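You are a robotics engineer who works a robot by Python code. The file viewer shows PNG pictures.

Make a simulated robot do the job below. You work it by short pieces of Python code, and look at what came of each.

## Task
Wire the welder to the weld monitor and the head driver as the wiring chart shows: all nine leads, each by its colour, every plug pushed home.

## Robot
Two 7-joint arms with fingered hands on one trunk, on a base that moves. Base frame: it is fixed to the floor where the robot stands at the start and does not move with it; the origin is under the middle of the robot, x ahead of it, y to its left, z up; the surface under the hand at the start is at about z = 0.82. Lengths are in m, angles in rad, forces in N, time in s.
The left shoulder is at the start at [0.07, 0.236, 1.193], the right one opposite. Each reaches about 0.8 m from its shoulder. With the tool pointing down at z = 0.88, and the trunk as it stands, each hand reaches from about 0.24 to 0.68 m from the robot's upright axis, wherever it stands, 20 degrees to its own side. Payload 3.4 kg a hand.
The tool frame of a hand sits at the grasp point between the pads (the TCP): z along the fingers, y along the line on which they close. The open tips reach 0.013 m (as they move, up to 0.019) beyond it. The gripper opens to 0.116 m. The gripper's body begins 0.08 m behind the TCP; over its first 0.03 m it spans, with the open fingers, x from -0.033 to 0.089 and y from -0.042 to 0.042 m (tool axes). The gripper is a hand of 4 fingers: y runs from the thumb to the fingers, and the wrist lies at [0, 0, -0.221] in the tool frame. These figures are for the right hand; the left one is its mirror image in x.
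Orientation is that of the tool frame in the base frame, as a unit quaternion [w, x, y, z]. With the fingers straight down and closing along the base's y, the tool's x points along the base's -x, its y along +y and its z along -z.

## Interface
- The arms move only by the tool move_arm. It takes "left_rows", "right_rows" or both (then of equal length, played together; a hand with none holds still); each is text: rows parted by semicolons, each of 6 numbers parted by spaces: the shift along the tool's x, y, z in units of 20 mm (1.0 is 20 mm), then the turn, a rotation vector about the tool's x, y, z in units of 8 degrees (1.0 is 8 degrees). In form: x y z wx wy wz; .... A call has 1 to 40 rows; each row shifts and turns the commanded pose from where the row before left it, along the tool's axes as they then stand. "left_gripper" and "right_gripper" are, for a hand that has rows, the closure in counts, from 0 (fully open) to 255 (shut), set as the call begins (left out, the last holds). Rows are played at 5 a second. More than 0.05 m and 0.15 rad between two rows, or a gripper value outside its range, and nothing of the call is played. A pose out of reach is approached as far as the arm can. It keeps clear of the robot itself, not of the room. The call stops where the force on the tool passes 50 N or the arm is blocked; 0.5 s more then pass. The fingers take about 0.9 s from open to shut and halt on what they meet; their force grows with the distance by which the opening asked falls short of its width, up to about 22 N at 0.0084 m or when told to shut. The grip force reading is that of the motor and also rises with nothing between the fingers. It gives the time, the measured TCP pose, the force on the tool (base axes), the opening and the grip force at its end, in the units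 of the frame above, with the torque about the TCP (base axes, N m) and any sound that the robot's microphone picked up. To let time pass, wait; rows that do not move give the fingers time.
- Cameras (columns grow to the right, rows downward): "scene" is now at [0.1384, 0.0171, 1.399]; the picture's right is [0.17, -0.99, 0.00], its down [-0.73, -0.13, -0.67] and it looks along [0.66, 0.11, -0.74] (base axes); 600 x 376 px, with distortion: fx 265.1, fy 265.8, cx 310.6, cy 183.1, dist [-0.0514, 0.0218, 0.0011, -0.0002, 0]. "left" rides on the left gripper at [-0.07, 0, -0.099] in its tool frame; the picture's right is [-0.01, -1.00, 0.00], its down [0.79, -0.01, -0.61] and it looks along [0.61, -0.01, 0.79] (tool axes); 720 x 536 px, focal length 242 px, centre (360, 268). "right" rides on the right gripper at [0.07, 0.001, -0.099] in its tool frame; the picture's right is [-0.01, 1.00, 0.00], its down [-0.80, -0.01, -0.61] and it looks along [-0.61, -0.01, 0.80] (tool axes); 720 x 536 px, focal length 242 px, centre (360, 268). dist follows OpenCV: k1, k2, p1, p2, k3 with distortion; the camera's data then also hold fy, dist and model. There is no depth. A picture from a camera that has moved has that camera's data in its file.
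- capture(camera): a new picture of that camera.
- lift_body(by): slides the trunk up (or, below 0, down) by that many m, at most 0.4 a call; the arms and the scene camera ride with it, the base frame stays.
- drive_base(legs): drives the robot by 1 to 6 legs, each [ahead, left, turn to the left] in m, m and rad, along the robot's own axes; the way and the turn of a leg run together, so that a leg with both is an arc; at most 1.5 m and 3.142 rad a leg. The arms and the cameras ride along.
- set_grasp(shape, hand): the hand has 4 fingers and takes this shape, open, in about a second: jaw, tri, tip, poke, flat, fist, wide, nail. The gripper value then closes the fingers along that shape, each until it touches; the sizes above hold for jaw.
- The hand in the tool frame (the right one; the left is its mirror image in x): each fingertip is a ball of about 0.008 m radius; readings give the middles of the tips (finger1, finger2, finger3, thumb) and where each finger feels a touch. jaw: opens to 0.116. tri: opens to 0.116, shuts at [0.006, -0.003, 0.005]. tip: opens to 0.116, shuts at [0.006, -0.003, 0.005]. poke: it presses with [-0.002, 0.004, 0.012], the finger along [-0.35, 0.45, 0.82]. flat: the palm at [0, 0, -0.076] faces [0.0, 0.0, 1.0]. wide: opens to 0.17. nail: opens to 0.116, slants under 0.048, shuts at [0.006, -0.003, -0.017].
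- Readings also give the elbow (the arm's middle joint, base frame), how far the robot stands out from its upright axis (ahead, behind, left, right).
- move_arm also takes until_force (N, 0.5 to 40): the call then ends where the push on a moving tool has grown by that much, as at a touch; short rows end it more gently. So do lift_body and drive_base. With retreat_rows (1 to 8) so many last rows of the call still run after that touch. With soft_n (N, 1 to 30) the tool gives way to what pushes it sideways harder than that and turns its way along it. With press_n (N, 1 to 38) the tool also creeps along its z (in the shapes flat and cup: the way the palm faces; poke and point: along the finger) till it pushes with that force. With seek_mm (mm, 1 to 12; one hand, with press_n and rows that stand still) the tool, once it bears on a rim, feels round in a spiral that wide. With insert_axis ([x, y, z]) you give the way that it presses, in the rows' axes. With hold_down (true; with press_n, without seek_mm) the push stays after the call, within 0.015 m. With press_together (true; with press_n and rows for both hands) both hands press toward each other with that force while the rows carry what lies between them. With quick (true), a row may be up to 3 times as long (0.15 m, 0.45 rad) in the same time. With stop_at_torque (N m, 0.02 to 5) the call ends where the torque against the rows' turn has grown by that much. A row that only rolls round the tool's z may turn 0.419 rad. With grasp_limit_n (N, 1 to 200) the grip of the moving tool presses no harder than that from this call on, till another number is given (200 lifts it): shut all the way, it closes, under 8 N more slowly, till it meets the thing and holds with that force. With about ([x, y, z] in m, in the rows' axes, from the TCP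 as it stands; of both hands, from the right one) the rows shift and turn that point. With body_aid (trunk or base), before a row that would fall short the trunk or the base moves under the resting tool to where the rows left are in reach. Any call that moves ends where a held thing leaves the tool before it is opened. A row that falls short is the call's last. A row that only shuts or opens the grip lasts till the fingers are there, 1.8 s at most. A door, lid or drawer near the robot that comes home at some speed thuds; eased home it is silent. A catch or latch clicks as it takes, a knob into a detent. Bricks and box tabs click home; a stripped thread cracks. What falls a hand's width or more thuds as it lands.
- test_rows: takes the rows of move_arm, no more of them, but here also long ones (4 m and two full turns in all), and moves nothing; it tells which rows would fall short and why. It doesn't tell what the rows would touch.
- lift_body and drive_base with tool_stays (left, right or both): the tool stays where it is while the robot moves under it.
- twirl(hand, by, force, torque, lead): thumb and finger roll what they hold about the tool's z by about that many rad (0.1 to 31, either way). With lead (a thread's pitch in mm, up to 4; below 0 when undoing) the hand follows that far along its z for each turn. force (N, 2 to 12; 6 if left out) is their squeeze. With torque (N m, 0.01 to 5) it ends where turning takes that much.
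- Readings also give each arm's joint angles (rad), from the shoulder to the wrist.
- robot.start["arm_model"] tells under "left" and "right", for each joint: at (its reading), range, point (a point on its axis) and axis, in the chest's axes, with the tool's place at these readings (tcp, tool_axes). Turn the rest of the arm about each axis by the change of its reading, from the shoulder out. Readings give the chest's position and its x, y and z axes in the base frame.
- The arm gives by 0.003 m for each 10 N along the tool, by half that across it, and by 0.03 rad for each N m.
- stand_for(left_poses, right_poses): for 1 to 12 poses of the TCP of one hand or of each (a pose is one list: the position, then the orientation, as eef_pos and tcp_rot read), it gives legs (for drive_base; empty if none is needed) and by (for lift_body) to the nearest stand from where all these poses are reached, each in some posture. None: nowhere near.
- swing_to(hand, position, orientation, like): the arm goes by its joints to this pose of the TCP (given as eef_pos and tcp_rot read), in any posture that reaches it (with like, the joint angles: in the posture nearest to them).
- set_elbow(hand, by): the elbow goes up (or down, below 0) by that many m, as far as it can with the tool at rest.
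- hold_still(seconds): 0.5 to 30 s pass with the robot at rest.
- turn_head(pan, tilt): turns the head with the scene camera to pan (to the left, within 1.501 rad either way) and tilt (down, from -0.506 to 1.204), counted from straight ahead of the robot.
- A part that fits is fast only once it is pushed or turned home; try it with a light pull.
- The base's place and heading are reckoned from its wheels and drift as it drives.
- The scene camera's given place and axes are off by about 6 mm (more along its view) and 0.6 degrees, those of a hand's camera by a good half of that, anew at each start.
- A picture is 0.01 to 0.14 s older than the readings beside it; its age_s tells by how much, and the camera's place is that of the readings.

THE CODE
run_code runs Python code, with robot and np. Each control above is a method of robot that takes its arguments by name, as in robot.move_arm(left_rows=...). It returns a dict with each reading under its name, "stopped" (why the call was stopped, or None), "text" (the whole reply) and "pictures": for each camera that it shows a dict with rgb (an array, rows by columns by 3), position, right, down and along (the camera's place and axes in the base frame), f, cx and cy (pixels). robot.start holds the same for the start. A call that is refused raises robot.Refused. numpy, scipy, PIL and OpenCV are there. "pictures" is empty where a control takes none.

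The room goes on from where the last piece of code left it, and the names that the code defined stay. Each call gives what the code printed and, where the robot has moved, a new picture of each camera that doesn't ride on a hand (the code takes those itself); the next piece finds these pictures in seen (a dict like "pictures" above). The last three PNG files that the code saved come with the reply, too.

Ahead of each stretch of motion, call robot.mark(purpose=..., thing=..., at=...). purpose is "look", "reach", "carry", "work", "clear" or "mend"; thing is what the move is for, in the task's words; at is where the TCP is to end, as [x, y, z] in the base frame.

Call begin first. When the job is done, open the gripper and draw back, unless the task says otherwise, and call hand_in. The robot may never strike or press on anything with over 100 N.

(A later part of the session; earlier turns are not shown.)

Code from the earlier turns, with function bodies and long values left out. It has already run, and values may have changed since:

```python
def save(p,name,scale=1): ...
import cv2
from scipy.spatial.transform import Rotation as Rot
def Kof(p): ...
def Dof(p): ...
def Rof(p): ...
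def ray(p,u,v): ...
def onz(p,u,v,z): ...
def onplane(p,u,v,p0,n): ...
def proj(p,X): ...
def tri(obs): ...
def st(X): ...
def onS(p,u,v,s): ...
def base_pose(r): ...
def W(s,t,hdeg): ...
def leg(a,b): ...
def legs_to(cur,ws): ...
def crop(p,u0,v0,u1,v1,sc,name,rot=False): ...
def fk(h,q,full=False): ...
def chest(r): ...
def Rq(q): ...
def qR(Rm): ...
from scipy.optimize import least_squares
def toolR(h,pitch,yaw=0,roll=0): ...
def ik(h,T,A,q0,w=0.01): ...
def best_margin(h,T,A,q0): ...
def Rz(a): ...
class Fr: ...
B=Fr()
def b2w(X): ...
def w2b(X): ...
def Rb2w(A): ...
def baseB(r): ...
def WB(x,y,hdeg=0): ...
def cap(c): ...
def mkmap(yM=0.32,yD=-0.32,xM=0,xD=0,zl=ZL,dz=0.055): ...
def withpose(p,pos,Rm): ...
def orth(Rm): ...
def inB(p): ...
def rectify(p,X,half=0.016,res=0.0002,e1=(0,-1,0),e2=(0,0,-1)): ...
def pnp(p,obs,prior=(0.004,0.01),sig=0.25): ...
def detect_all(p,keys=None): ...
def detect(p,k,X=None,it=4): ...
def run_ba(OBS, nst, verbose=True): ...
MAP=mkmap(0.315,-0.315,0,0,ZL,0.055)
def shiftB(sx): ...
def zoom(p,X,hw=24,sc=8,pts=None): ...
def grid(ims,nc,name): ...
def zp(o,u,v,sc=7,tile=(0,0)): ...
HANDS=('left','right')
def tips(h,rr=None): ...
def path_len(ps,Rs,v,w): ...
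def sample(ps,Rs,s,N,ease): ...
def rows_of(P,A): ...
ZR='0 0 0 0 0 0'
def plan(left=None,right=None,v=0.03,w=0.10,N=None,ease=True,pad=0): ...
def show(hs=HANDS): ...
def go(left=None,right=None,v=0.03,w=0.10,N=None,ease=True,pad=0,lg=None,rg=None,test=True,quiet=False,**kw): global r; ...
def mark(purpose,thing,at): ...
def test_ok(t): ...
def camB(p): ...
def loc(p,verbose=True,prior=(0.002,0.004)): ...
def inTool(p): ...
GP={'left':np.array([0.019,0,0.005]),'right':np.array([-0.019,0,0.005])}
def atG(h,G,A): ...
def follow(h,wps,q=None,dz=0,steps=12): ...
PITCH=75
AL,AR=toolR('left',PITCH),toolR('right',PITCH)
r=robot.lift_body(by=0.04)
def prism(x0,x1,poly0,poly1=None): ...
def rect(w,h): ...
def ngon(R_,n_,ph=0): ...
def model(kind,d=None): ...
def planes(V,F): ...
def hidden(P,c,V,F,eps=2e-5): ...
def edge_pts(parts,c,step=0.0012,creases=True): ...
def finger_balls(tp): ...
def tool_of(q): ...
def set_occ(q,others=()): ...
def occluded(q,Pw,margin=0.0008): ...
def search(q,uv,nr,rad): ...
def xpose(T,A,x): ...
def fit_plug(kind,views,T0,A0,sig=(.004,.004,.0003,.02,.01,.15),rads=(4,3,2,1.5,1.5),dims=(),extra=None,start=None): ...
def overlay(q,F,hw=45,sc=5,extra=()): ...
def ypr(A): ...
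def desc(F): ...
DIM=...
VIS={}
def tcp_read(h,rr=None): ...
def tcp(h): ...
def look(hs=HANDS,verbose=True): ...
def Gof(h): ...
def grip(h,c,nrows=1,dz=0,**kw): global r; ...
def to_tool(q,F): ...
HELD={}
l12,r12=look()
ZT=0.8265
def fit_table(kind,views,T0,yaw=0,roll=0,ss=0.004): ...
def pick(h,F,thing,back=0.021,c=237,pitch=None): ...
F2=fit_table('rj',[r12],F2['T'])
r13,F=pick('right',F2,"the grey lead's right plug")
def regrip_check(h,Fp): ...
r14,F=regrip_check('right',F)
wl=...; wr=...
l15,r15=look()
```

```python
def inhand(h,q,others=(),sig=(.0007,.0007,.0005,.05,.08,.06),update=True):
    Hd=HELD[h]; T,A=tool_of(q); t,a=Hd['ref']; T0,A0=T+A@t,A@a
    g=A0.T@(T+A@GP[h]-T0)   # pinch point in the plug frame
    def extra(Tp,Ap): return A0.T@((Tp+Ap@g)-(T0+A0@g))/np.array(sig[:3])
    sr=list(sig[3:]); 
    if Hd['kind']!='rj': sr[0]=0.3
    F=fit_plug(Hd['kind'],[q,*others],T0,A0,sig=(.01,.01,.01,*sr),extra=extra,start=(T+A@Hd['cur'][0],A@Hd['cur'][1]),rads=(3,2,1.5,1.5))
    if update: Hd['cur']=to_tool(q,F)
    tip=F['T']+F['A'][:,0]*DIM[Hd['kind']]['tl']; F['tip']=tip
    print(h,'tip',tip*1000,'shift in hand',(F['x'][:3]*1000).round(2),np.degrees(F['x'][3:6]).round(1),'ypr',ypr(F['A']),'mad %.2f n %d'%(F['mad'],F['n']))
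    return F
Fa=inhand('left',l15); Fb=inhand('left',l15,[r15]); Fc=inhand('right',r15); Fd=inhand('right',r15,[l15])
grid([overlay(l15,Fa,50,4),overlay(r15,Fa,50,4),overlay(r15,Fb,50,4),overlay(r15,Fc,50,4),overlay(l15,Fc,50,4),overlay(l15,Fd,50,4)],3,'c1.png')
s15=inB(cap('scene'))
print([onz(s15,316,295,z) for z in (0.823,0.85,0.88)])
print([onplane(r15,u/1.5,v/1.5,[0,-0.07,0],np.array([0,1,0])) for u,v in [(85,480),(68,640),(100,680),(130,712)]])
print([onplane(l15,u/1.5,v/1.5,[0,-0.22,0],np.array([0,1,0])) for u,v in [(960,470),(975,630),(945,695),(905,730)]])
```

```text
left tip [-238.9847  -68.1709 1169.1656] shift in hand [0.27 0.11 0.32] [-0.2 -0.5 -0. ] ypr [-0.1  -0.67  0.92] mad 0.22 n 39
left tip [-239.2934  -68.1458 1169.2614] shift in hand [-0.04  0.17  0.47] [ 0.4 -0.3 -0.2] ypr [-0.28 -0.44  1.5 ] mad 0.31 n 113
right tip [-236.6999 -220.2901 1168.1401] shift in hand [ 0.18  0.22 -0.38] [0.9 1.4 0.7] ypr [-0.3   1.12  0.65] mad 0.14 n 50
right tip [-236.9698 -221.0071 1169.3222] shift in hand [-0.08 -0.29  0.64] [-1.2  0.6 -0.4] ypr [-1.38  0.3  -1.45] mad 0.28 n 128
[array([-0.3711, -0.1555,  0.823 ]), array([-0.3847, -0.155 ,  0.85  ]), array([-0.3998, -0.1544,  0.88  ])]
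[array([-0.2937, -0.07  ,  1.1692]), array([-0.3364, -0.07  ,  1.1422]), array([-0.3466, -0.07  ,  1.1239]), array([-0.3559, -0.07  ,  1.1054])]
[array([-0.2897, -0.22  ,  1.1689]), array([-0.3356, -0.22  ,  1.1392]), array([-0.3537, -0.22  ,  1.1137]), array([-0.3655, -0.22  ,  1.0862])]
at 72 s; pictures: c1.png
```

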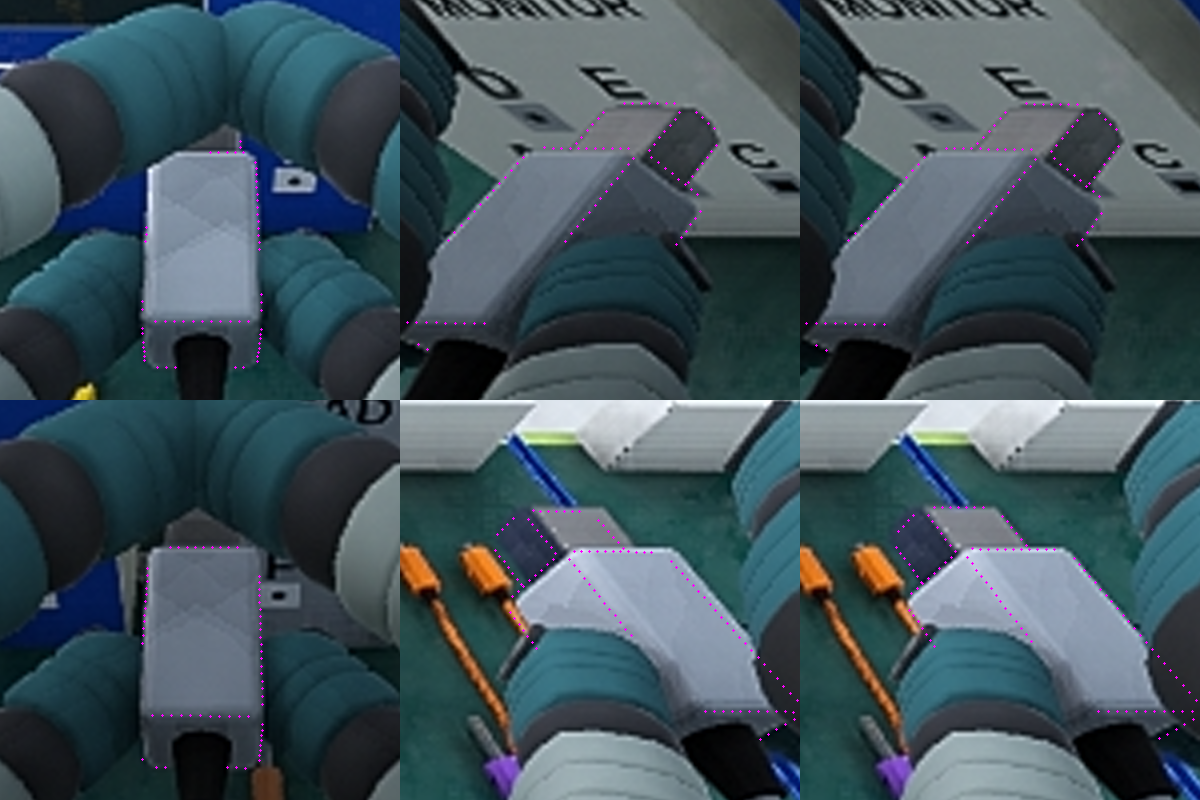

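```python
USED=set()
def detect_all(p,keys=None,shift=np.zeros(3)):
    out={}
    for k in (keys or MAP):
        if k in USED or (MAP[k]-p['position'])@p['along']<0.03: continue
        if 'occ' in p and occluded(p,(MAP[k]+shift)[None],0.003)[0]: continue
        d=detect(p,k,MAP[k]+shift)
        if d and d['ringsd']<0.16 and d['con']>0.45:
            ex=11.1 if k in '19CJ' else (6.7 if k in '2478BDFH' else 5.9)
            if abs(np.sqrt(d['area'])*1000/ex-1)<0.16: out[k]=d
    return out
def coarse(q,rng_=0.025):
    ys=np.arange(0.44,-0.4401,-0.001); zs=np.arange(0.97,0.8199,-0.001); Y,Z=np.meshgrid(ys,zs)
    P=np.stack([0*Y,Y,Z],-1).reshape(-1,3); uv=proj(q,P).reshape(*Y.shape,2).astype(np.float32)
    g=cv2.remap(q['rgb'],uv[...,0],uv[...,1],cv2.INTER_LINEAR).astype(np.float32).mean(2)
    c=cv2.blur(g,(5,5)); ring=(cv2.blur(g,(19,17))*323-cv2.blur(g,(13,11))*143)/180; resp=np.clip((ring-c)/(ring+20),0,1)
    m=int(rng_*1000); S_=np.zeros((2*m+1,2*m+1))
    for k,X in MAP.items():
        if k in USED: continue
        i=int(round((0.97-X[2])*1000)); j=int(round((0.44-X[1])*1000)); S_+=resp[i-m:i+m+1,j-m:j+m+1]
    i,j=np.unravel_index(S_.argmax(),S_.shape); return np.array([0,-(j-m)*0.001,-(i-m)*0.001])
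def loc(p,verbose=True,prior=(0.002,0.004),wide=False):
    q0=camB(p); q0['tips']=tips(p['cam']); q=set_occ(dict(q0)); sh=coarse(q) if wide else np.zeros(3)
    if wide: prior=(0.01,0.015)
    for it in range(3 if wide else 2):
        D=detect_all(q,shift=sh); sh=np.zeros(3)
        if len(D)<2:
            if verbose: print(p['cam'],'no sockets')
            q=dict(q0); q['nsock']=0; return q
        ob={k:d['uv'] for k,d in D.items()}
        q,x,e=pnp(q0,ob,prior,0.08)
        good={k:ob[k] for k,ee in zip(ob,e) if np.abs(ee).max()<0.35}
        if 2<=len(good)<len(ob): q,x,e=pnp(q0,good,prior,0.08); ob=good
        set_occ(q)
    if verbose: print(p['cam'],'loc',''.join(ob),'d',(x[:3]*1000).round(1),'mm',np.degrees(x[3:]).round(2),'deg res',round(e.std(),3))
    q['nsock']=len(ob); q['ob']=ob; return q
def reloc(hs=HANDS):
    qs=[loc(cap(h),True,wide=True) for h in hs]; qs=[q for q in qs if q['nsock']>=2]
    c0=[camB_raw(q) for q in qs]
    def f(x):
        o=[x[:3]/[.02,.02,.03]]
        for i,(q,c) in enumerate(zip(qs,c0)):
            nz=x[3+6*i:9+6*i]; qq=withpose(q,Rz(x[2])@(c[0]+nz[:3])+[x[0],x[1],0],Rz(x[2])@Rot.from_rotvec(nz[3:]).as_matrix()@c[1])
            o+=[((proj(qq,np.array([MAP[k] for k in q['ob']]))-np.array(list(q['ob'].values())))/0.08).ravel(),nz/([.0008]*3+[.002]*3)]
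        return np.concatenate(o)
    s=least_squares(f,np.zeros(3+6*len(qs)),x_scale=.003); shiftB(s.x[:3]); VIS.clear()
    print('B shift',s.x[:2]*1000,np.degrees(s.x[2]).round(2),'base',baseB(r))
def camB_raw(q):
    c=camB(q['raw']); return c['position'],Rof(c)
_cap=cap
def cap(c):
    p=_cap(c); p['raw']=dict(p); return p
XB=-0.79
def drive(y,x=XB,hdeg=0,via=(),**kw):
    global r
    r=robot.drive_base(legs=legs_to(base_pose(r),[WB(*v_) for v_ in via]+[WB(x,y,hdeg)]),**kw)
    print('drive',r['stopped'],baseB(r),{k:v for k,v in r.items() if k not in robot.start and k not in('pictures','text')})
mark("carry","the grey lead",[-0.27,0.245,1.19])
drive(0.17)
reloc()
l16,r16=look(); save(cap('scene'),'s.png',2)
```

```text
drive None [-0.7892  0.1683  0.2469] {'left_touch': [None, [0.0192, 0.0073, 0.0046], [0.0193, -0.0085, 0.004], None], 'right_touch': [None, [-0.0187, 0.0078, 0.0055], [-0.0192, -0.0085, 0.0047], None]}
left loc 5789FHJ d [-2.8  1.   2.5] mm [ 0.1   0.15 -0.05] deg res 0.039
right loc DFGHJK d [-2.7  0.1 -0.3] mm [ 0.    0.13 -0.27] deg res 0.054
B shift [-3.3189 -0.3705] -0.21 base [-0.7919  0.1709  0.0351]
left loc 5789FHJ d [-0.2  0.5  1.2] mm [0.04 0.05 0.1 ] deg res 0.035
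right loc DFGHJK d [ 0.1 -0.7 -0.6] mm [-0.01  0.09 -0.06] deg res 0.051
at 87 s; pictures: scene, s.png
```

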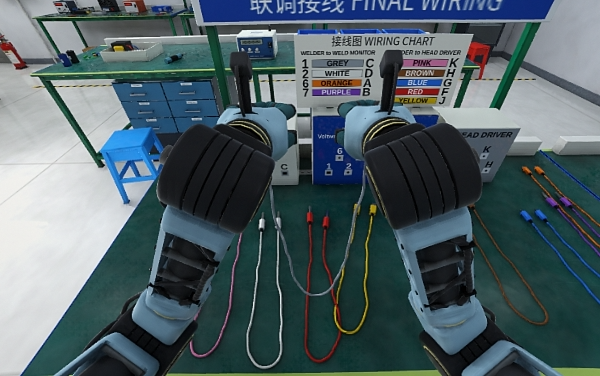

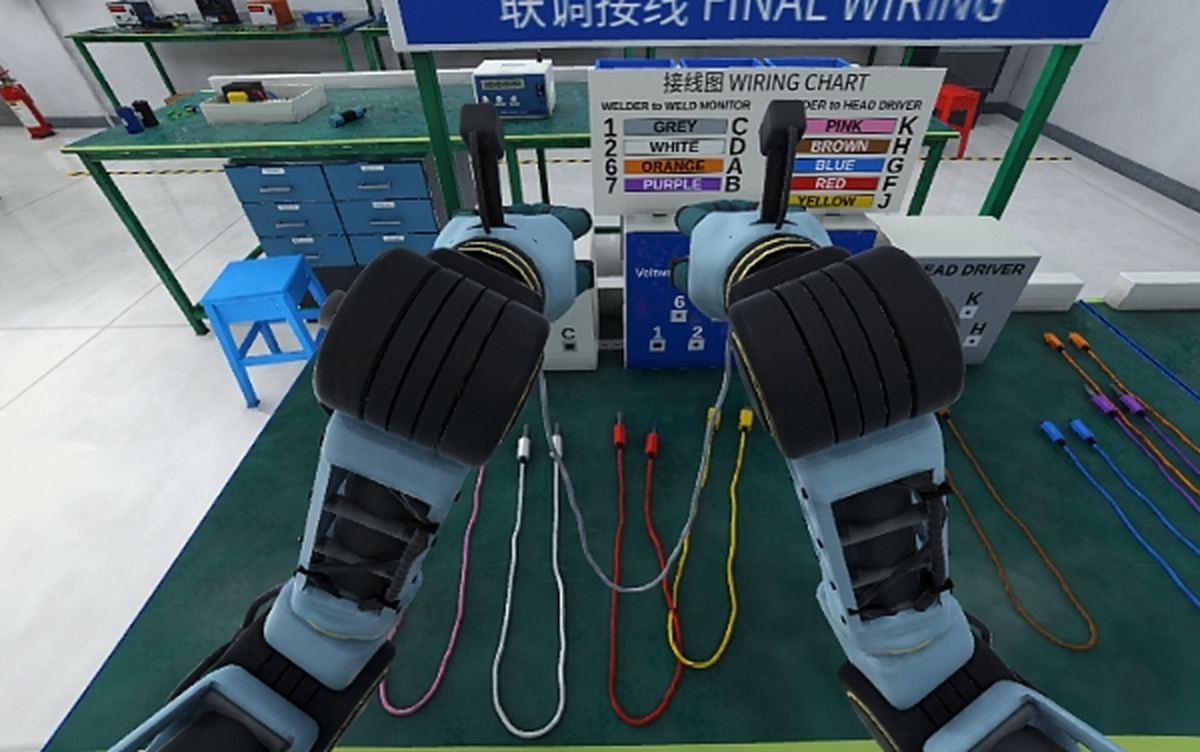

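```python
def plugpose(h,k,gap,roll=0,off=(0,0)):
    # TCP pose that puts the plug's tip `gap` before socket k, its axis along +x
    Hd=HELD[h]; t,a=Hd['cur']
    if Hd['kind']=='rj': A=a.T
    else:
        A=toolR(h,PITCH,0,roll); ax=A@a[:,0]; rv=np.cross(ax,[1,0,0]); A=Rot.from_rotvec(rv).as_matrix()@A
    Tp=MAP[k]+[-gap-DIM[Hd['kind']]['tl'],off[0],off[1]]
    return Tp-A@t,A
inhand('left',l16);inhand('right',r16)
HELD['right']['cur']=to_tool(r15,Fd); HELD['left']['cur']=to_tool(l15,Fb)
wl=[atG('left',[-0.26,0.228,1.12],AL),atG('left',[-0.10,0.222,0.96],AL),atG('left',[-0.07,0.222,0.885],AL),plugpose('left','C',0.012)]
wr=[atG('right',[-0.26,0.078,1.12],AR),atG('right',[-0.10,0.075,0.96],AR),atG('right',[-0.07,0.078,0.885],AR),plugpose('right','1',0.012)]
mark("carry","the grey lead",wr[-1][0])
go(wl,wr,v=0.028)
l17,r17=look(); save(l17,'l.png',2); save(r17,'r.png',2)
Fa=inhand('left',l17,update=False); Fb=inhand('left',l17,[r17]); Fc=inhand('right',r17,update=False); Fd=inhand('right',r17,[l17])
grid([overlay(l17,Fb,60,4),overlay(r17,Fb,60,4),overlay(r17,Fd,60,4),overlay(l17,Fd,60,4)],2,'c1.png')
```

```text
left tip [-238.8833  242.8767 1169.762 ] shift in hand [0.28 0.12 0.28] [-0.6 -0.5  0. ] ypr [-0.32 -0.74  0.56] mad 0.13 n 31
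right tip [-236.1585   90.984  1168.8817] shift in hand [0.3  0.33 0.13] [0.6 0.4 1.2] ypr [-0.13  0.14  0.3 ] mad 0.15 n 48
t 91.0 stopped None
   left_touch : [None, [0.0187, 0.0078, 0.0042], [0.0193, -0.0084, 0.0043], None]
   right_touch : [None, [-0.0187, 0.0078, 0.0049], [-0.0195, -0.0083, 0.0057], None]
   left joints allow a turn about the tool's z of : [6.283, -0.698]
   right joints allow a turn about the tool's z of : [0.524, -6.283]
   left [-0.0444  0.2528  0.8863] F [-0.6 -0.   0. ] w 0.0127 gf 21.9 q [ 0.69  0.03 -0.64  1.04 -0.6  -0.6   2.66] elb z 0.96
   right [-0.0465  0.1173  0.8881] F [-0.7 -0.2 -0.4] w 0.0024 gf 21.9 q [ 0.66 -0.12 -0.49  0.97 -0.74 -0.52  2.6 ] elb z 0.9623
left loc 1ABDE d [ 0.   1.3 -0.2] mm [-0.01 -0.   -0.03] deg res 0.043
right loc 23467C d [ 1.5  1.1 -0.2] mm [ 0.09  0.05 -0.08] deg res 0.032
left tip [-11.6303 255.276  866.6493] shift in hand [0.24 0.18 0.53] [-1.  -1.6 -0.1] ypr [ 0.19 -1.41 -1.21] mad 0.08 n 41
left tip [-11.8248 255.1845 867.0791] shift in hand [0.05 0.12 0.88] [-1.9 -2.  -0.3] ypr [ 0.04 -1.8  -2.02] mad 0.22 n 87
right tip [-11.553  121.3925 868.1848] shift in hand [0.14 0.19 0.77] [ 1.4 -1.6  0.8] ypr [ 1.12 -1.94  2.51] mad 0.08 n 48
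right tip [-12.0559 120.7484 868.3969] shift in hand [-0.37 -0.3   1.14] [-1.4 -0.9  0. ] ypr [ 0.4  -1.26 -0.28] mad 0.24 n 110
at 92 s; pictures: scene, l.png, r.png, c1.png
```

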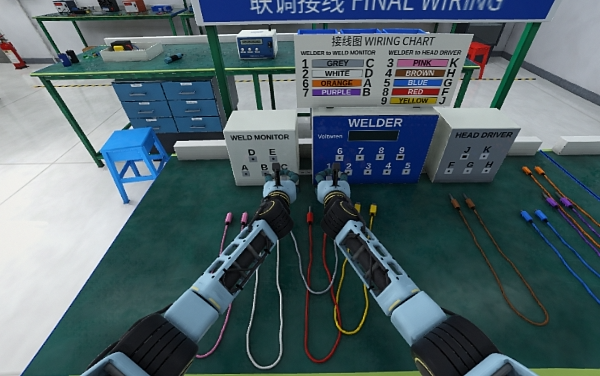

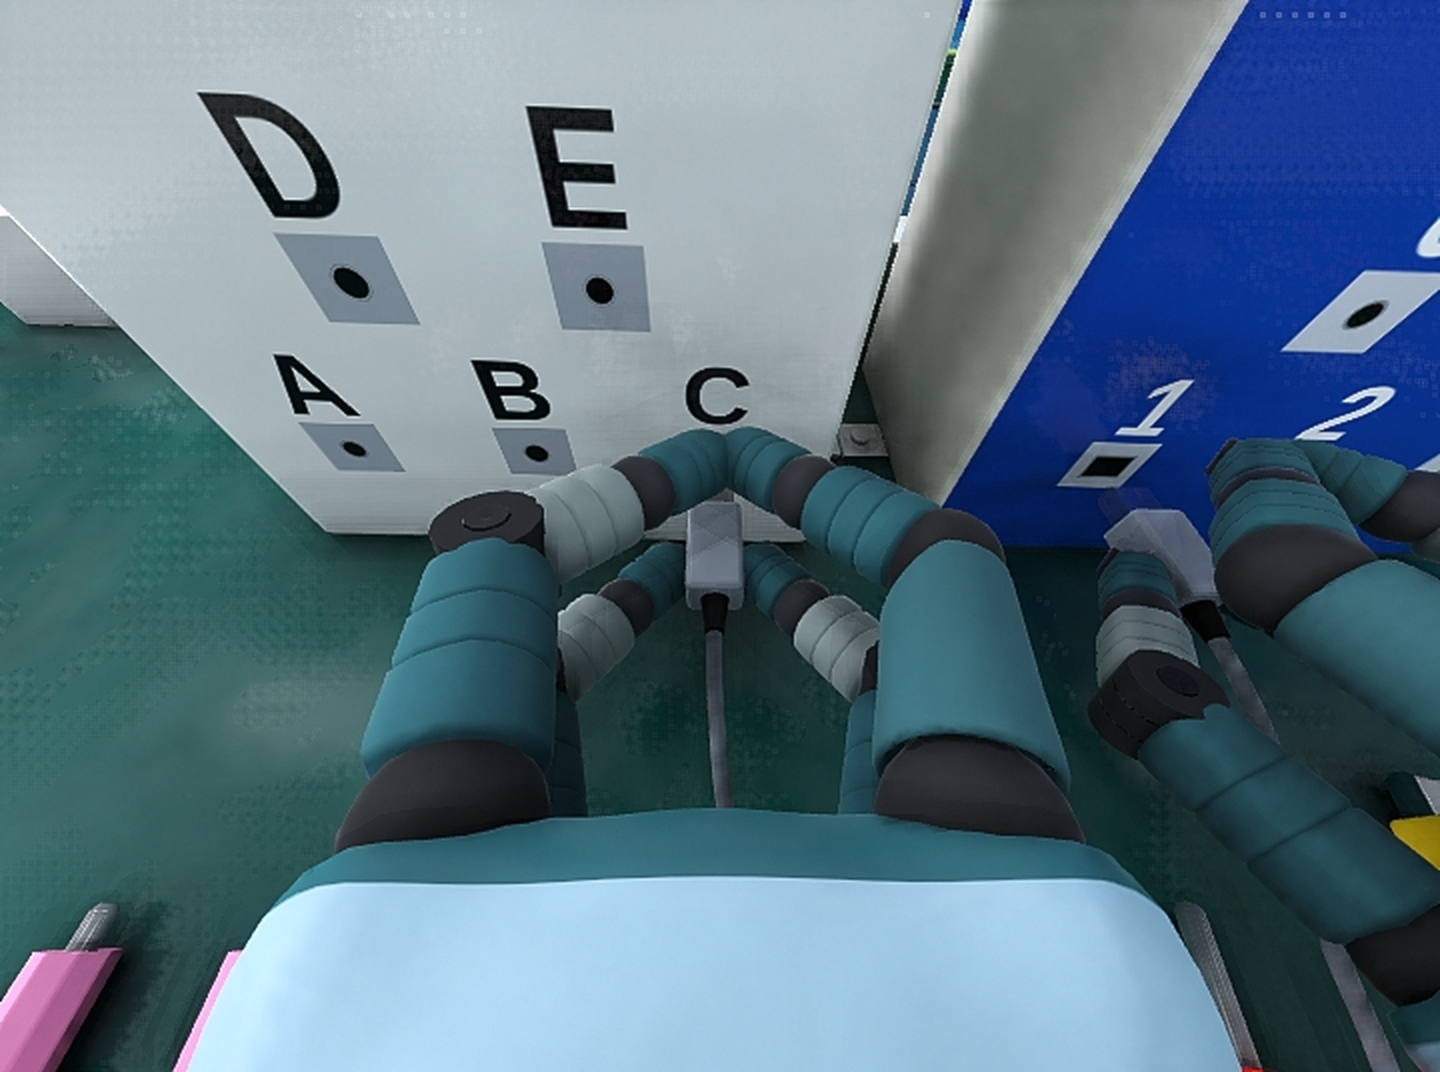

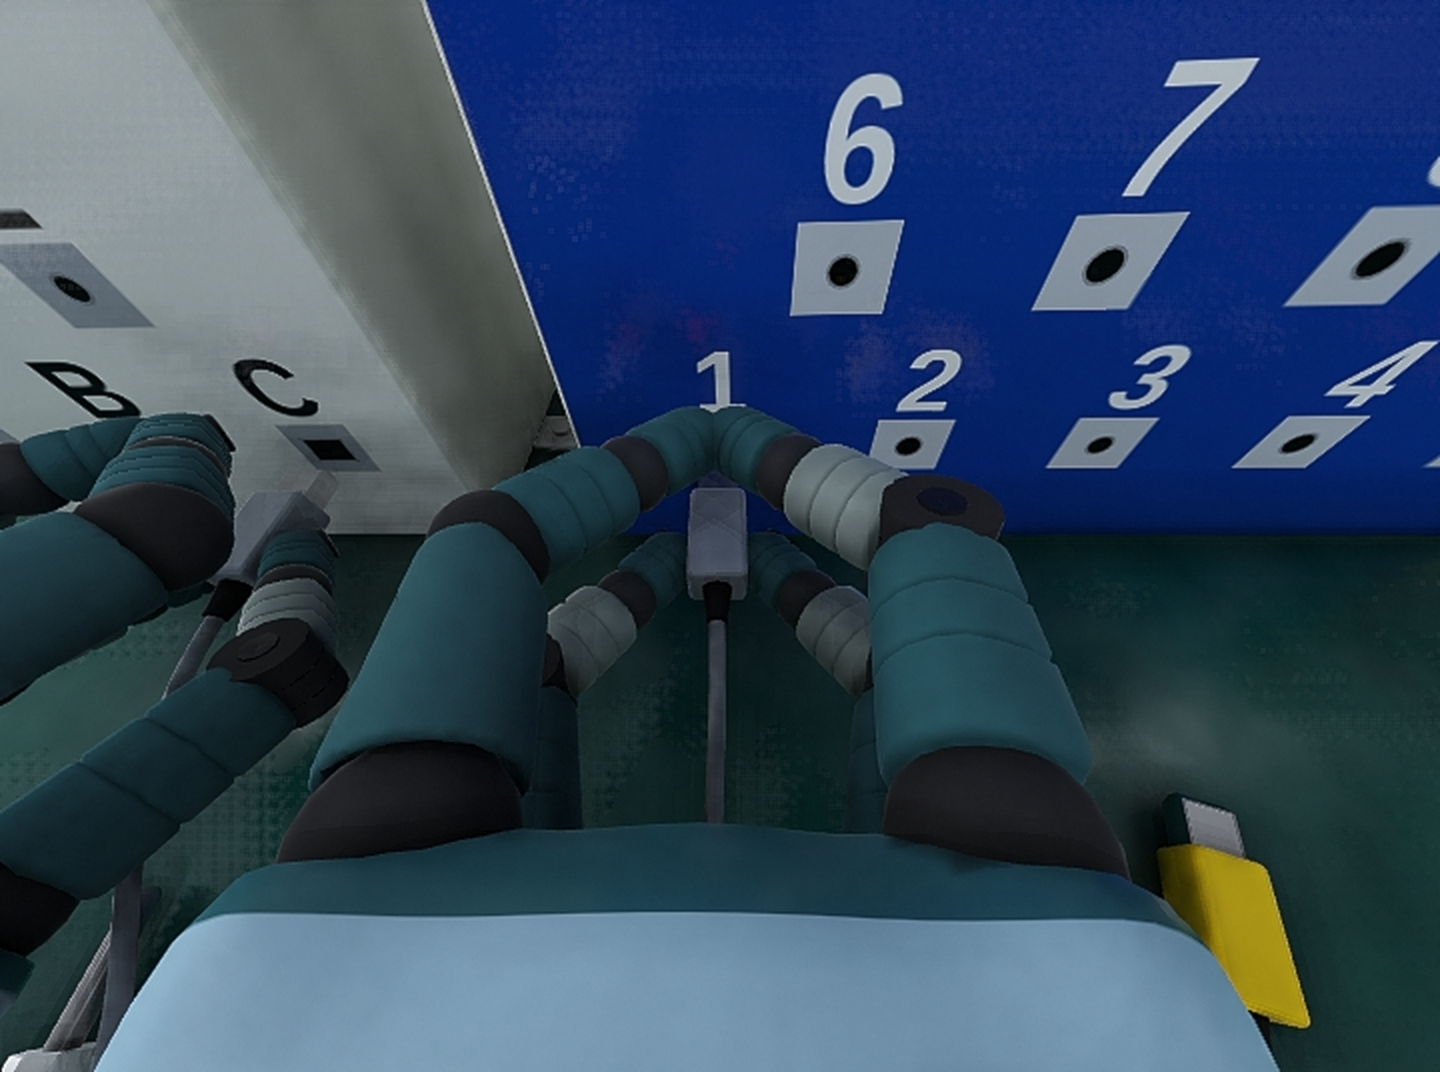

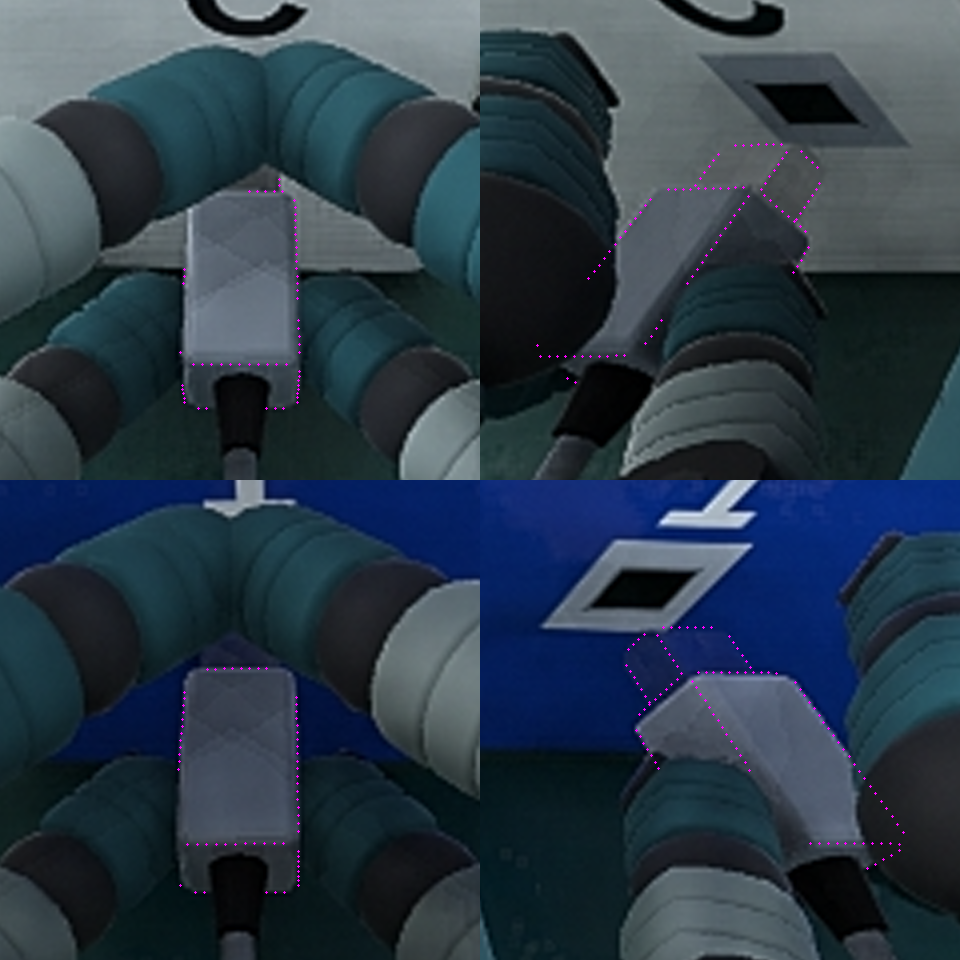

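```python
def plugpose(h,k,gap,roll=0,off=(0,0)):
    Hd=HELD[h]; t,a=Hd['cur']
    A=toolR(h,PITCH,0,roll); ax=A@a[:,0]; rv=np.cross(ax,[1,0,0]); A=Rot.from_rotvec(rv).as_matrix()@A
    if Hd['kind']=='rj':
        A=Rot.from_euler('x',-0.4*ypr(A@a)[2],degrees=True).as_matrix()@A
    Tp=MAP[k]+[-gap-DIM[Hd['kind']]['tl'],off[0],off[1]]
    return Tp-A@t,A
def rows_through(h,poses):
    T,A=tcp(h); return rows_of([T]+[p[0] for p in poses],[A]+[p[1] for p in poses])
def push(h,k,name,force=10,over=0.005,roll=0,off=(0,0),step=0.003,g0=0.006):
    global r
    tl=DIM[HELD[h]['kind']]['tl']; gaps=list(np.arange(g0,-tl-over,-step))+[-tl-over]
    poses=[plugpose(h,k,g,roll,off) for g in gaps]
    T,A=tcp(h); mid=(0.3*T+0.7*poses[0][0]); mid[0]=0.5*(T[0]+poses[0][0][0])
    rows=rows_through(h,[(mid,poses[0][1])]+poses)
    mark("work",name,plugpose(h,k,-tl,roll,off)[0])
    r=robot.move_arm(**{h+'_rows':'; '.join(rows)},until_force=force); show([h]); print('   tips',r[h+'_fingertips'],len(rows),'rows')
push('right','1',"the grey plug in socket 1")
l18,r18=look(); save(l18,'l.png',2)
Fd=inhand('right',r18,[l18],sig=(.002,.001,.001,.05,.1,.06)); print(Fd['T'])
grid([overlay(r18,Fd,60,4),overlay(l18,Fd,60,4)],2,'c1.png')
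```

```text
t 94.4 stopped stopped in row 10 (right hand): the force on the tool changed by as much as was asked; the commanded pose now lies on the row's line, as far along as the tool got
   left_touch : [None, [0.0189, 0.0074, 0.0035], [0.019, -0.0077, 0.0043], None]
   right_touch : [None, [-0.0188, 0.0079, 0.0038], [-0.0188, -0.0083, 0.0045], None]
   right joints allow a turn about the tool's z of : [0.524, -6.283]
   stopped in row 10 (right hand) : the force on the tool changed by as much as was asked; the commanded pose now lies on the row's line, as far along as the tool got
   right [-0.0232  0.1172  0.887 ] F [1.5 0.3 0.4] w 0.0025 gf 21.8 q [ 0.78 -0.17 -0.46  0.77 -0.78 -0.48  2.64] elb z 0.9881
   tips [[0.0185, 0.0043, 0.0038], [-0.0191, 0.0133, 0.0053], [-0.0196, -0.0123, 0.0051], [0.0187, -0.0054, 0.0029]] 10 rows
left loc ABDE d [-0.   1.4 -0.1] mm [-0.02  0.01 -0.11] deg res 0.028
right loc 3467C d [ 1.7  1.1 -0.6] mm [0.03 0.07 0.02] deg res 0.031
right tip [  9.4926 119.4359 867.4923] shift in hand [-0.5  -0.44  0.87] [-1.1  1.1 -0.5] ypr [-0.69  1.96 -0.58] mad 0.28 n 115
[-0.0021  0.1196  0.8679]
at 95 s; pictures: scene, l.png, c1.png
```

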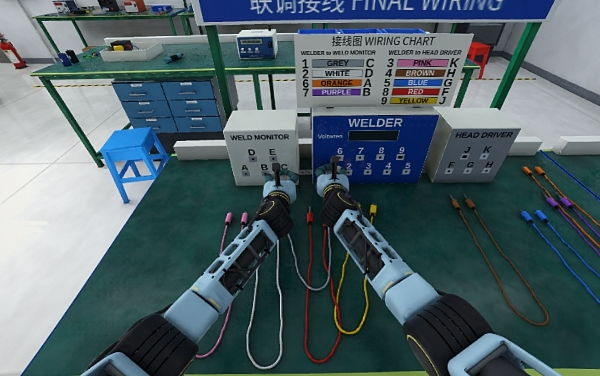

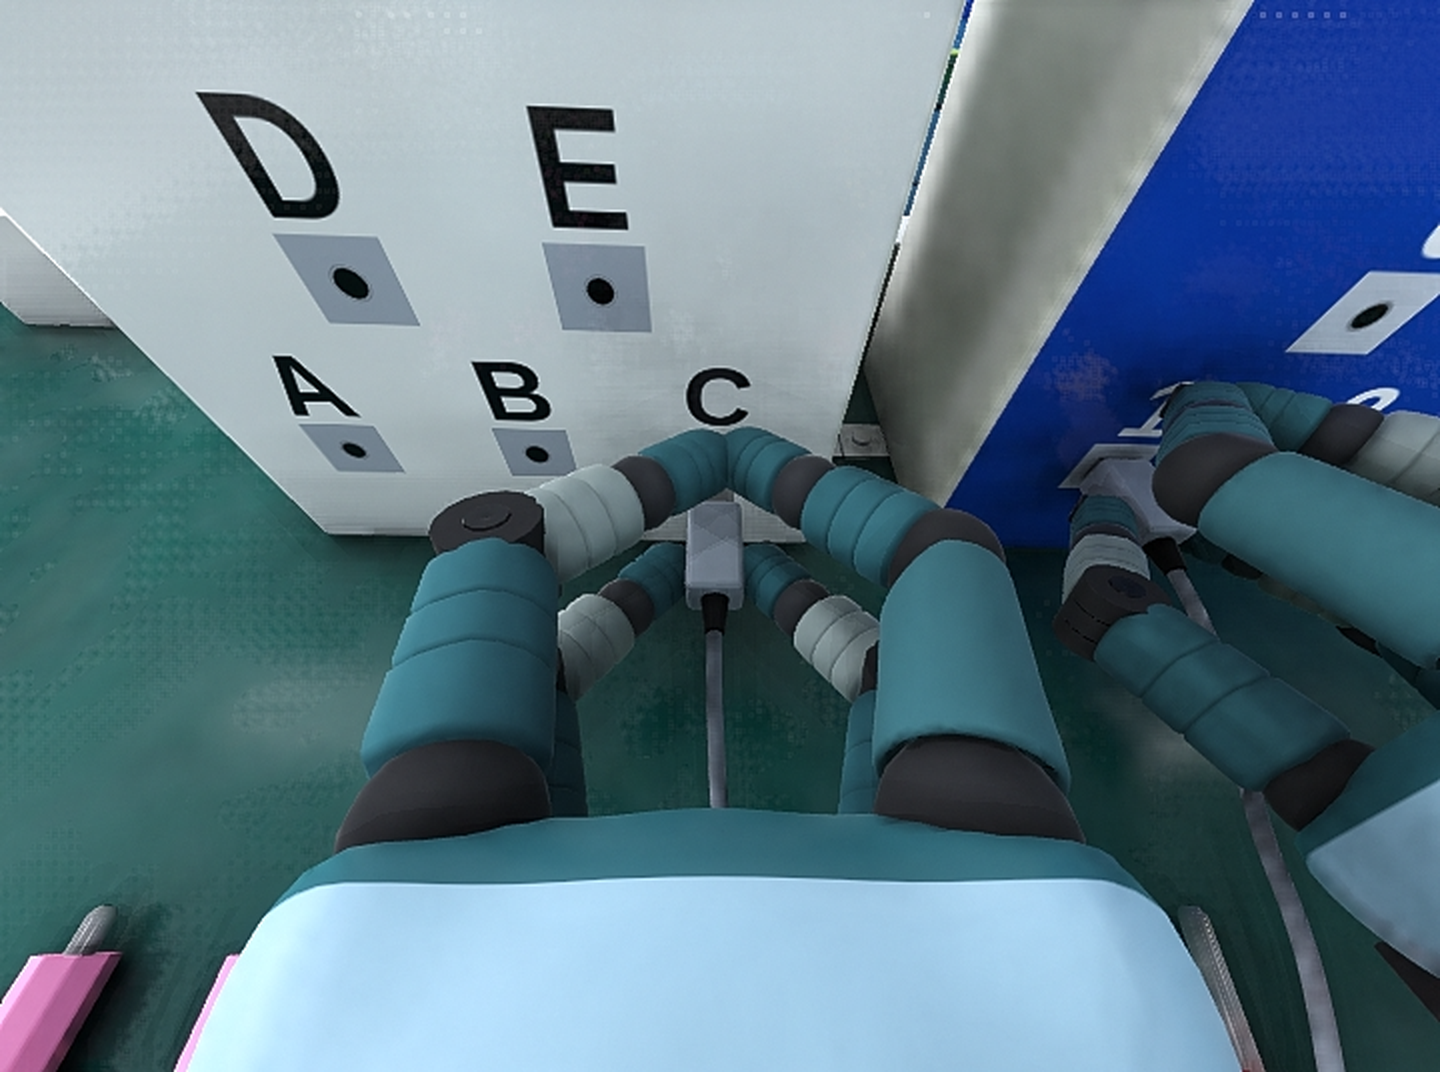

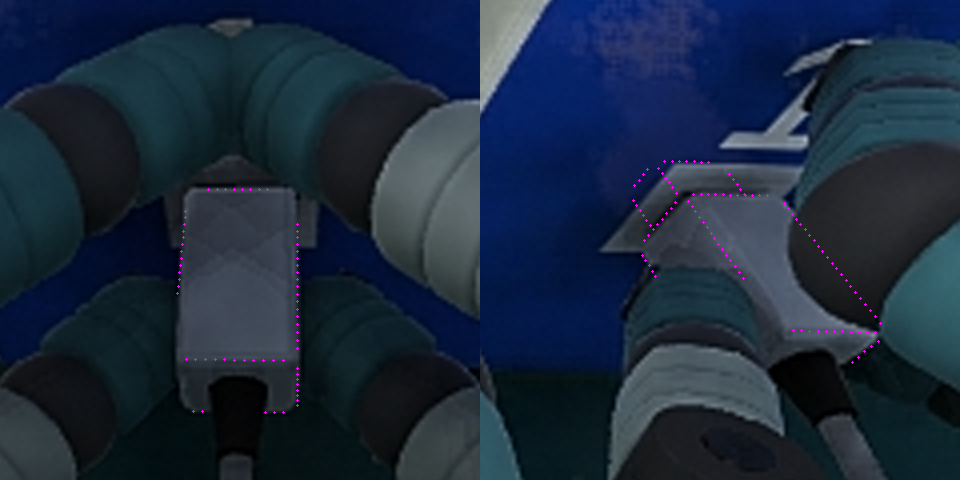

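```python
def press(h,N=16,nrows=3,**kw):
    global r
    T,A=tcp(h); ax=A.T@np.array([1.,0,0])
    r=robot.move_arm(**{h+'_rows':'; '.join([ZR]*nrows)},press_n=N,insert_axis=[float(v) for v in ax],**kw); show([h]); print('   tips',r[h+'_fingertips'])
press('right',16)
l19,r19=look()
Fd=inhand('right',r19,[l19],sig=(.002,.001,.001,.05,.1,.06)); print(Fd['T'])
grid([overlay(r19,Fd,60,5),overlay(l19,Fd,60,5)],2,'c1.png')
```

```text
t 98.2 stopped None
   left_mean force : [0.29, -0.21, -0.05]
   left_touch : [None, [0.0192, 0.0078, 0.0035], [0.0192, -0.0073, 0.0047], None]
   right_mean force : [8.36, 2.4, 1.0]
   right_touch : [None, [-0.0194, 0.0074, 0.005], [-0.0188, -0.0077, 0.0044], None]
   right joints allow a turn about the tool's z of : [0.349, -6.283]
   heard : snap
   right [-0.0191  0.1179  0.8884] F [-12.7  -0.6   3.2] w 0.0029 gf 22.5 q [ 0.83 -0.18 -0.46  0.69 -0.82 -0.46  2.69] elb z 0.9971
   tips [[0.0185, 0.0043, 0.0038], [-0.0191, 0.0133, 0.0053], [-0.0196, -0.0123, 0.0051], [0.0187, -0.0054, 0.0029]]
left loc ABDE d [0.3 1.9 0.8] mm [ 0.   -0.06 -0.1 ] deg res 0.031
right loc 3467C d [ 1.9  0.1 -0.2] mm [-0.03  0.1  -0.02] deg res 0.03
right tip [ 12.1833 120.211  868.9005] shift in hand [-1.05 -0.07  1.37] [ 1.6 -3.2  0.2] ypr [-0.04 -2.1   2.06] mad 0.25 n 72
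[0.0006 0.1202 0.8685]
at 99 s; pictures: scene, c1.png
```

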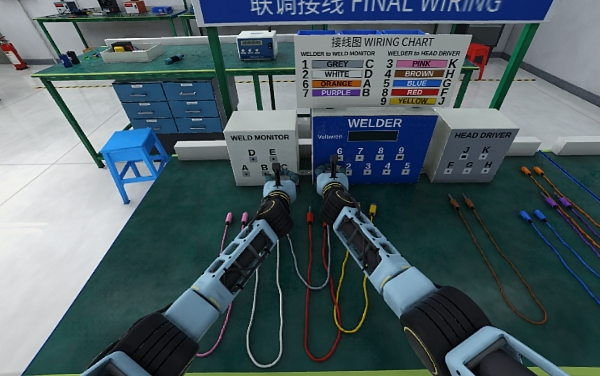

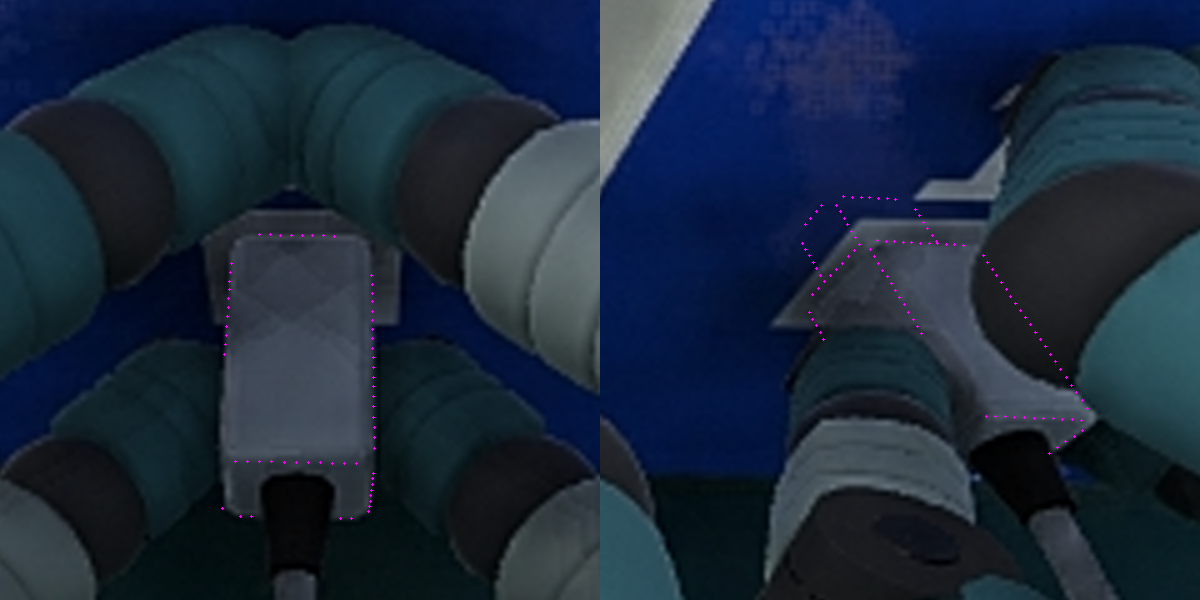

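```python
def Fx(h,mean=False): return (Rz(-B.h)@np.array(r[h+'_mean force'] if mean and h+'_mean force' in r else r[h+'_contact_force']))[0]
def axial(h,steps,**kw):
    global r
    T,A=tcp(h); rows=['%.4f %.4f %.4f 0 0 0'%tuple(A.T@np.array([d,0,0])/0.02) for d in steps]
    r=robot.move_arm(**{h+'_rows':'; '.join(rows)},**kw); show([h])
mark("work","the grey plug in socket 1",tcp('right')[0]-[0.004,0,0])
axial('right',[-0.001,0,0,0])
print('mean Fx',Fx('right',True))
```

```text
t 99.7 stopped None
   left_mean force : [0.22, 0.0, 0.08]
   left_touch : [None, [0.0194, 0.0082, 0.0039], [0.0183, -0.0082, 0.0036], None]
   right_mean force : [9.3, 4.24, 2.86]
   right_touch : [None, [-0.0193, 0.007, 0.005], [-0.0187, -0.0076, 0.0038], None]
   right joints allow a turn about the tool's z of : [0.349, -6.283]
   right [-0.0192  0.1181  0.8883] F [-10.2  -1.1   3.3] w 0.0029 gf 21.6 q [ 0.82 -0.18 -0.46  0.7  -0.81 -0.46  2.68] elb z 0.9951
mean Fx -10.15485018432167
at 100 s; pictures: scene
```

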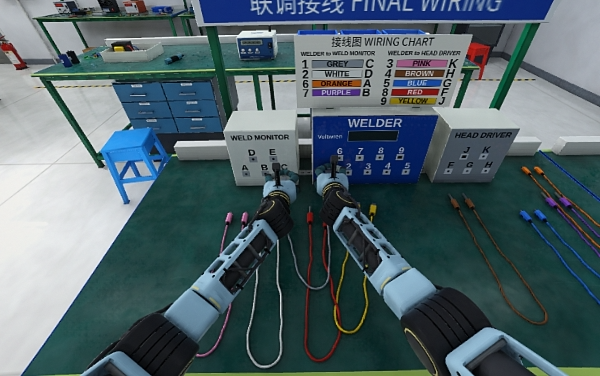

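```python
axial('right',[-0.002,-0.0015,-0.001,0,0])
print('mean Fx',Fx('right',True))
l20,r20=look()
Fd=inhand('right',r20,[l20],sig=(.002,.001,.001,.05,.1,.06)); print(Fd['T'])
Fb=inhand('left',l20,[r20])
grid([overlay(r20,Fd,60,4),overlay(l20,Fd,60,4),overlay(l20,Fb,60,4),overlay(r20,Fb,60,4)],2,'c1.png')
```

```text
t 102.8 stopped None
   left_mean force : [-0.12, -0.08, -0.29]
   left_touch : [None, [0.0191, 0.0077, 0.0033], [0.0181, -0.0078, 0.0041], None]
   right_mean force : [0.22, 0.05, 1.99]
   right_touch : [None, [-0.0191, 0.0081, 0.0039], [-0.0193, -0.0082, 0.005], None]
   right joints allow a turn about the tool's z of : [0.524, -6.283]
   right [-0.0202  0.1168  0.8874] F [-1.   1.5  2.3] w 0.0029 gf 22.7 q [ 0.8  -0.17 -0.46  0.74 -0.81 -0.47  2.67] elb z 0.9923
mean Fx -0.2246869353865174
left loc ABDE d [0.6 2.  0.2] mm [-0.04  0.   -0.1 ] deg res 0.027
right loc 3467C d [ 1.2  0.7 -0.9] mm [0.03 0.08 0.02] deg res 0.031
right tip [ 12.076  120.066  869.4001] shift in hand [-0.07  0.01  1.36] [ 0.5 -3.8  0.2] ypr [-0.05 -3.25  1.04] mad 0.22 n 78
[0.0005 0.1201 0.8687]
left tip [-11.7894 255.6195 866.8452] shift in hand [-0.05  0.24  0.64] [-0.4 -0.9 -0.2] ypr [ 0.04 -0.75 -0.57] mad 0.24 n 99
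at 104 s; pictures: scene, c1.png
```

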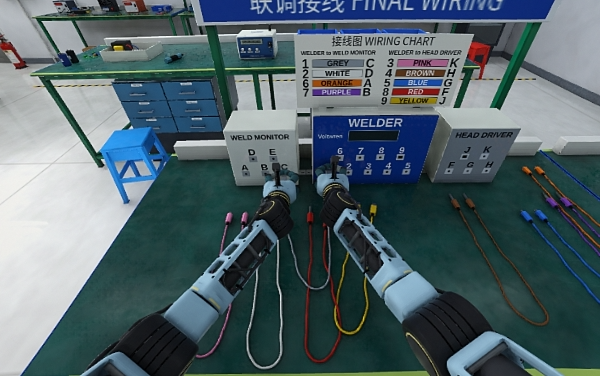

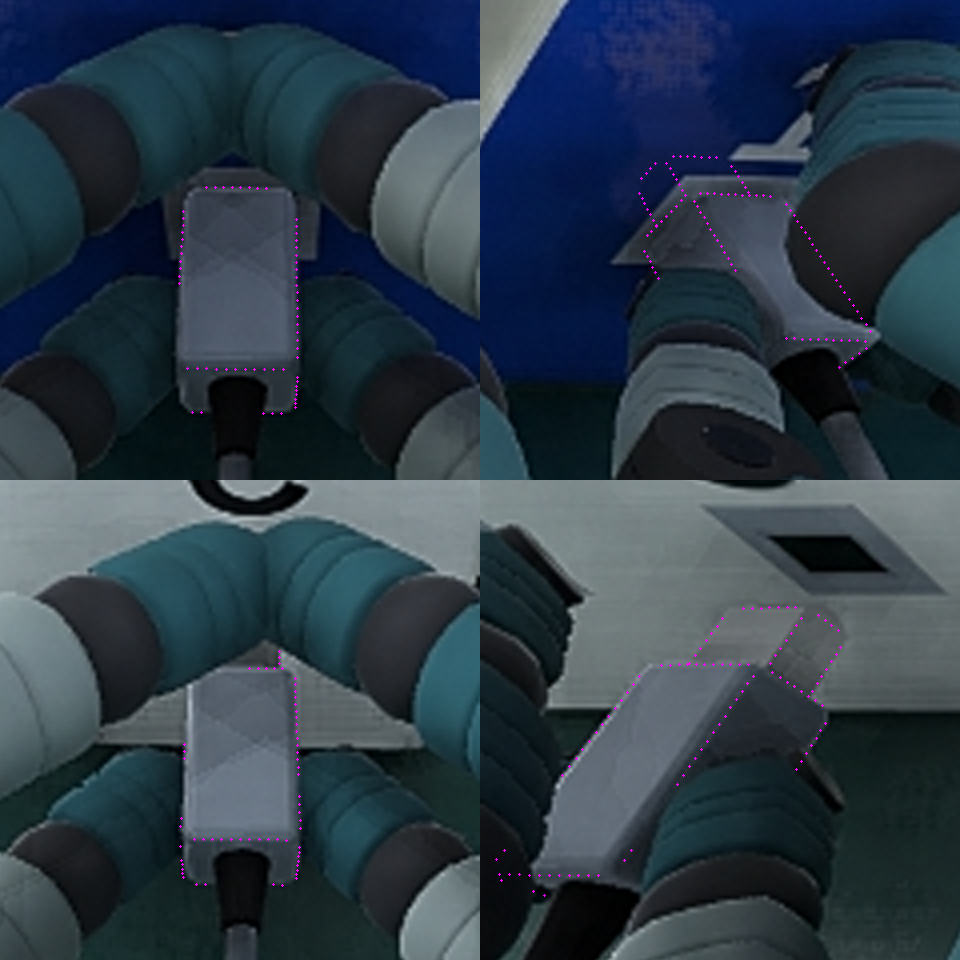

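```python
axial('right',[-0.0013,0,0,0]); fx=Fx('right',True); print('pull',fx)
def release(h,k,name,to=None,c=192):
    global r
    T,A=tcp(h); wp=[(T+[-0.012,0,0.003],A),(T+[-0.04,0,0.025],A)] if to is None else [(T+[-0.012,0,0.003],A)]+to
    a=plan(**{h:wp},v=0.02); a[h+'_rows']='; '.join([ZR,ZR,a[h+'_rows']])
    mark("clear",name,wp[-1][0]); r=robot.move_arm(**a,**{h+'_gripper':c}); show([h]); USED.add(k); HELD.pop(h,None)
if fx>1.5:
    release('right','1',"the grey plug in socket 1")
    l21,r21=look(); save(r21,'r.png',2)
    F=fit_plug('rj',[l21,r21],MAP['1'],np.eye(3),sig=(.002,.0005,.0005,.02,.02,.02)); print('seated',desc(F))
    Fb=inhand('left',l21,[r21])
    grid([overlay(r21,F,60,4),overlay(l21,F,60,4),overlay(l21,Fb,60,4),overlay(r21,Fb,60,4)],2,'c1.png')
```

```text
t 106.5 stopped None
   left_mean force : [0.13, 0.12, -0.4]
   left_touch : [None, [0.0187, 0.0077, 0.0044], [0.0186, -0.0079, 0.0045], None]
   right_mean force : [-2.87, -2.72, 1.61]
   right_touch : [None, [-0.0185, 0.0078, 0.0058], [-0.0188, -0.0087, 0.0047], None]
   right joints allow a turn about the tool's z of : [0.524, -6.283]
   right [-0.0205  0.1165  0.8874] F [3.4 1.6 1.4] w 0.0027 gf 21.9 q [ 0.79 -0.17 -0.46  0.76 -0.8  -0.47  2.66] elb z 0.9916
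pull 3.569754191197171
t 109.5 stopped None
   left_touch : [None, [0.0186, 0.0081, 0.0036], [0.0183, -0.0083, 0.0043], None]
   right joints allow a turn about the tool's z of : [0.524, -6.283]
   right [-0.0626  0.1172  0.9132] F [-0.2 -1.4 -0.9] w 0.0288 gf 0.0 q [ 0.6  -0.1  -0.48  1.17 -0.61 -0.65  2.41] elb z 0.9488
left loc ABDE d [0.5 2.  0.1] mm [-0.04 -0.01 -0.11] deg res 0.031
right loc 345678ACE d [ 1.1  1.5 -0.8] mm [-0.02 -0.02 -0.06] deg res 0.056
seated T [-0.0001  0.1196  0.8687] ypr [ 0.28 -0.09 -0.68] mad 0.18 n 172 sd [0.13 0.16 0.13 0.64 0.34 0.37]
left tip [-11.6654 255.207  867.0355] shift in hand [0.15 0.06 0.68] [-2.2 -1.6 -0.3] ypr [-0.02 -1.43 -2.42] mad 0.15 n 68
at 110 s; pictures: scene, r.png, c1.png
```

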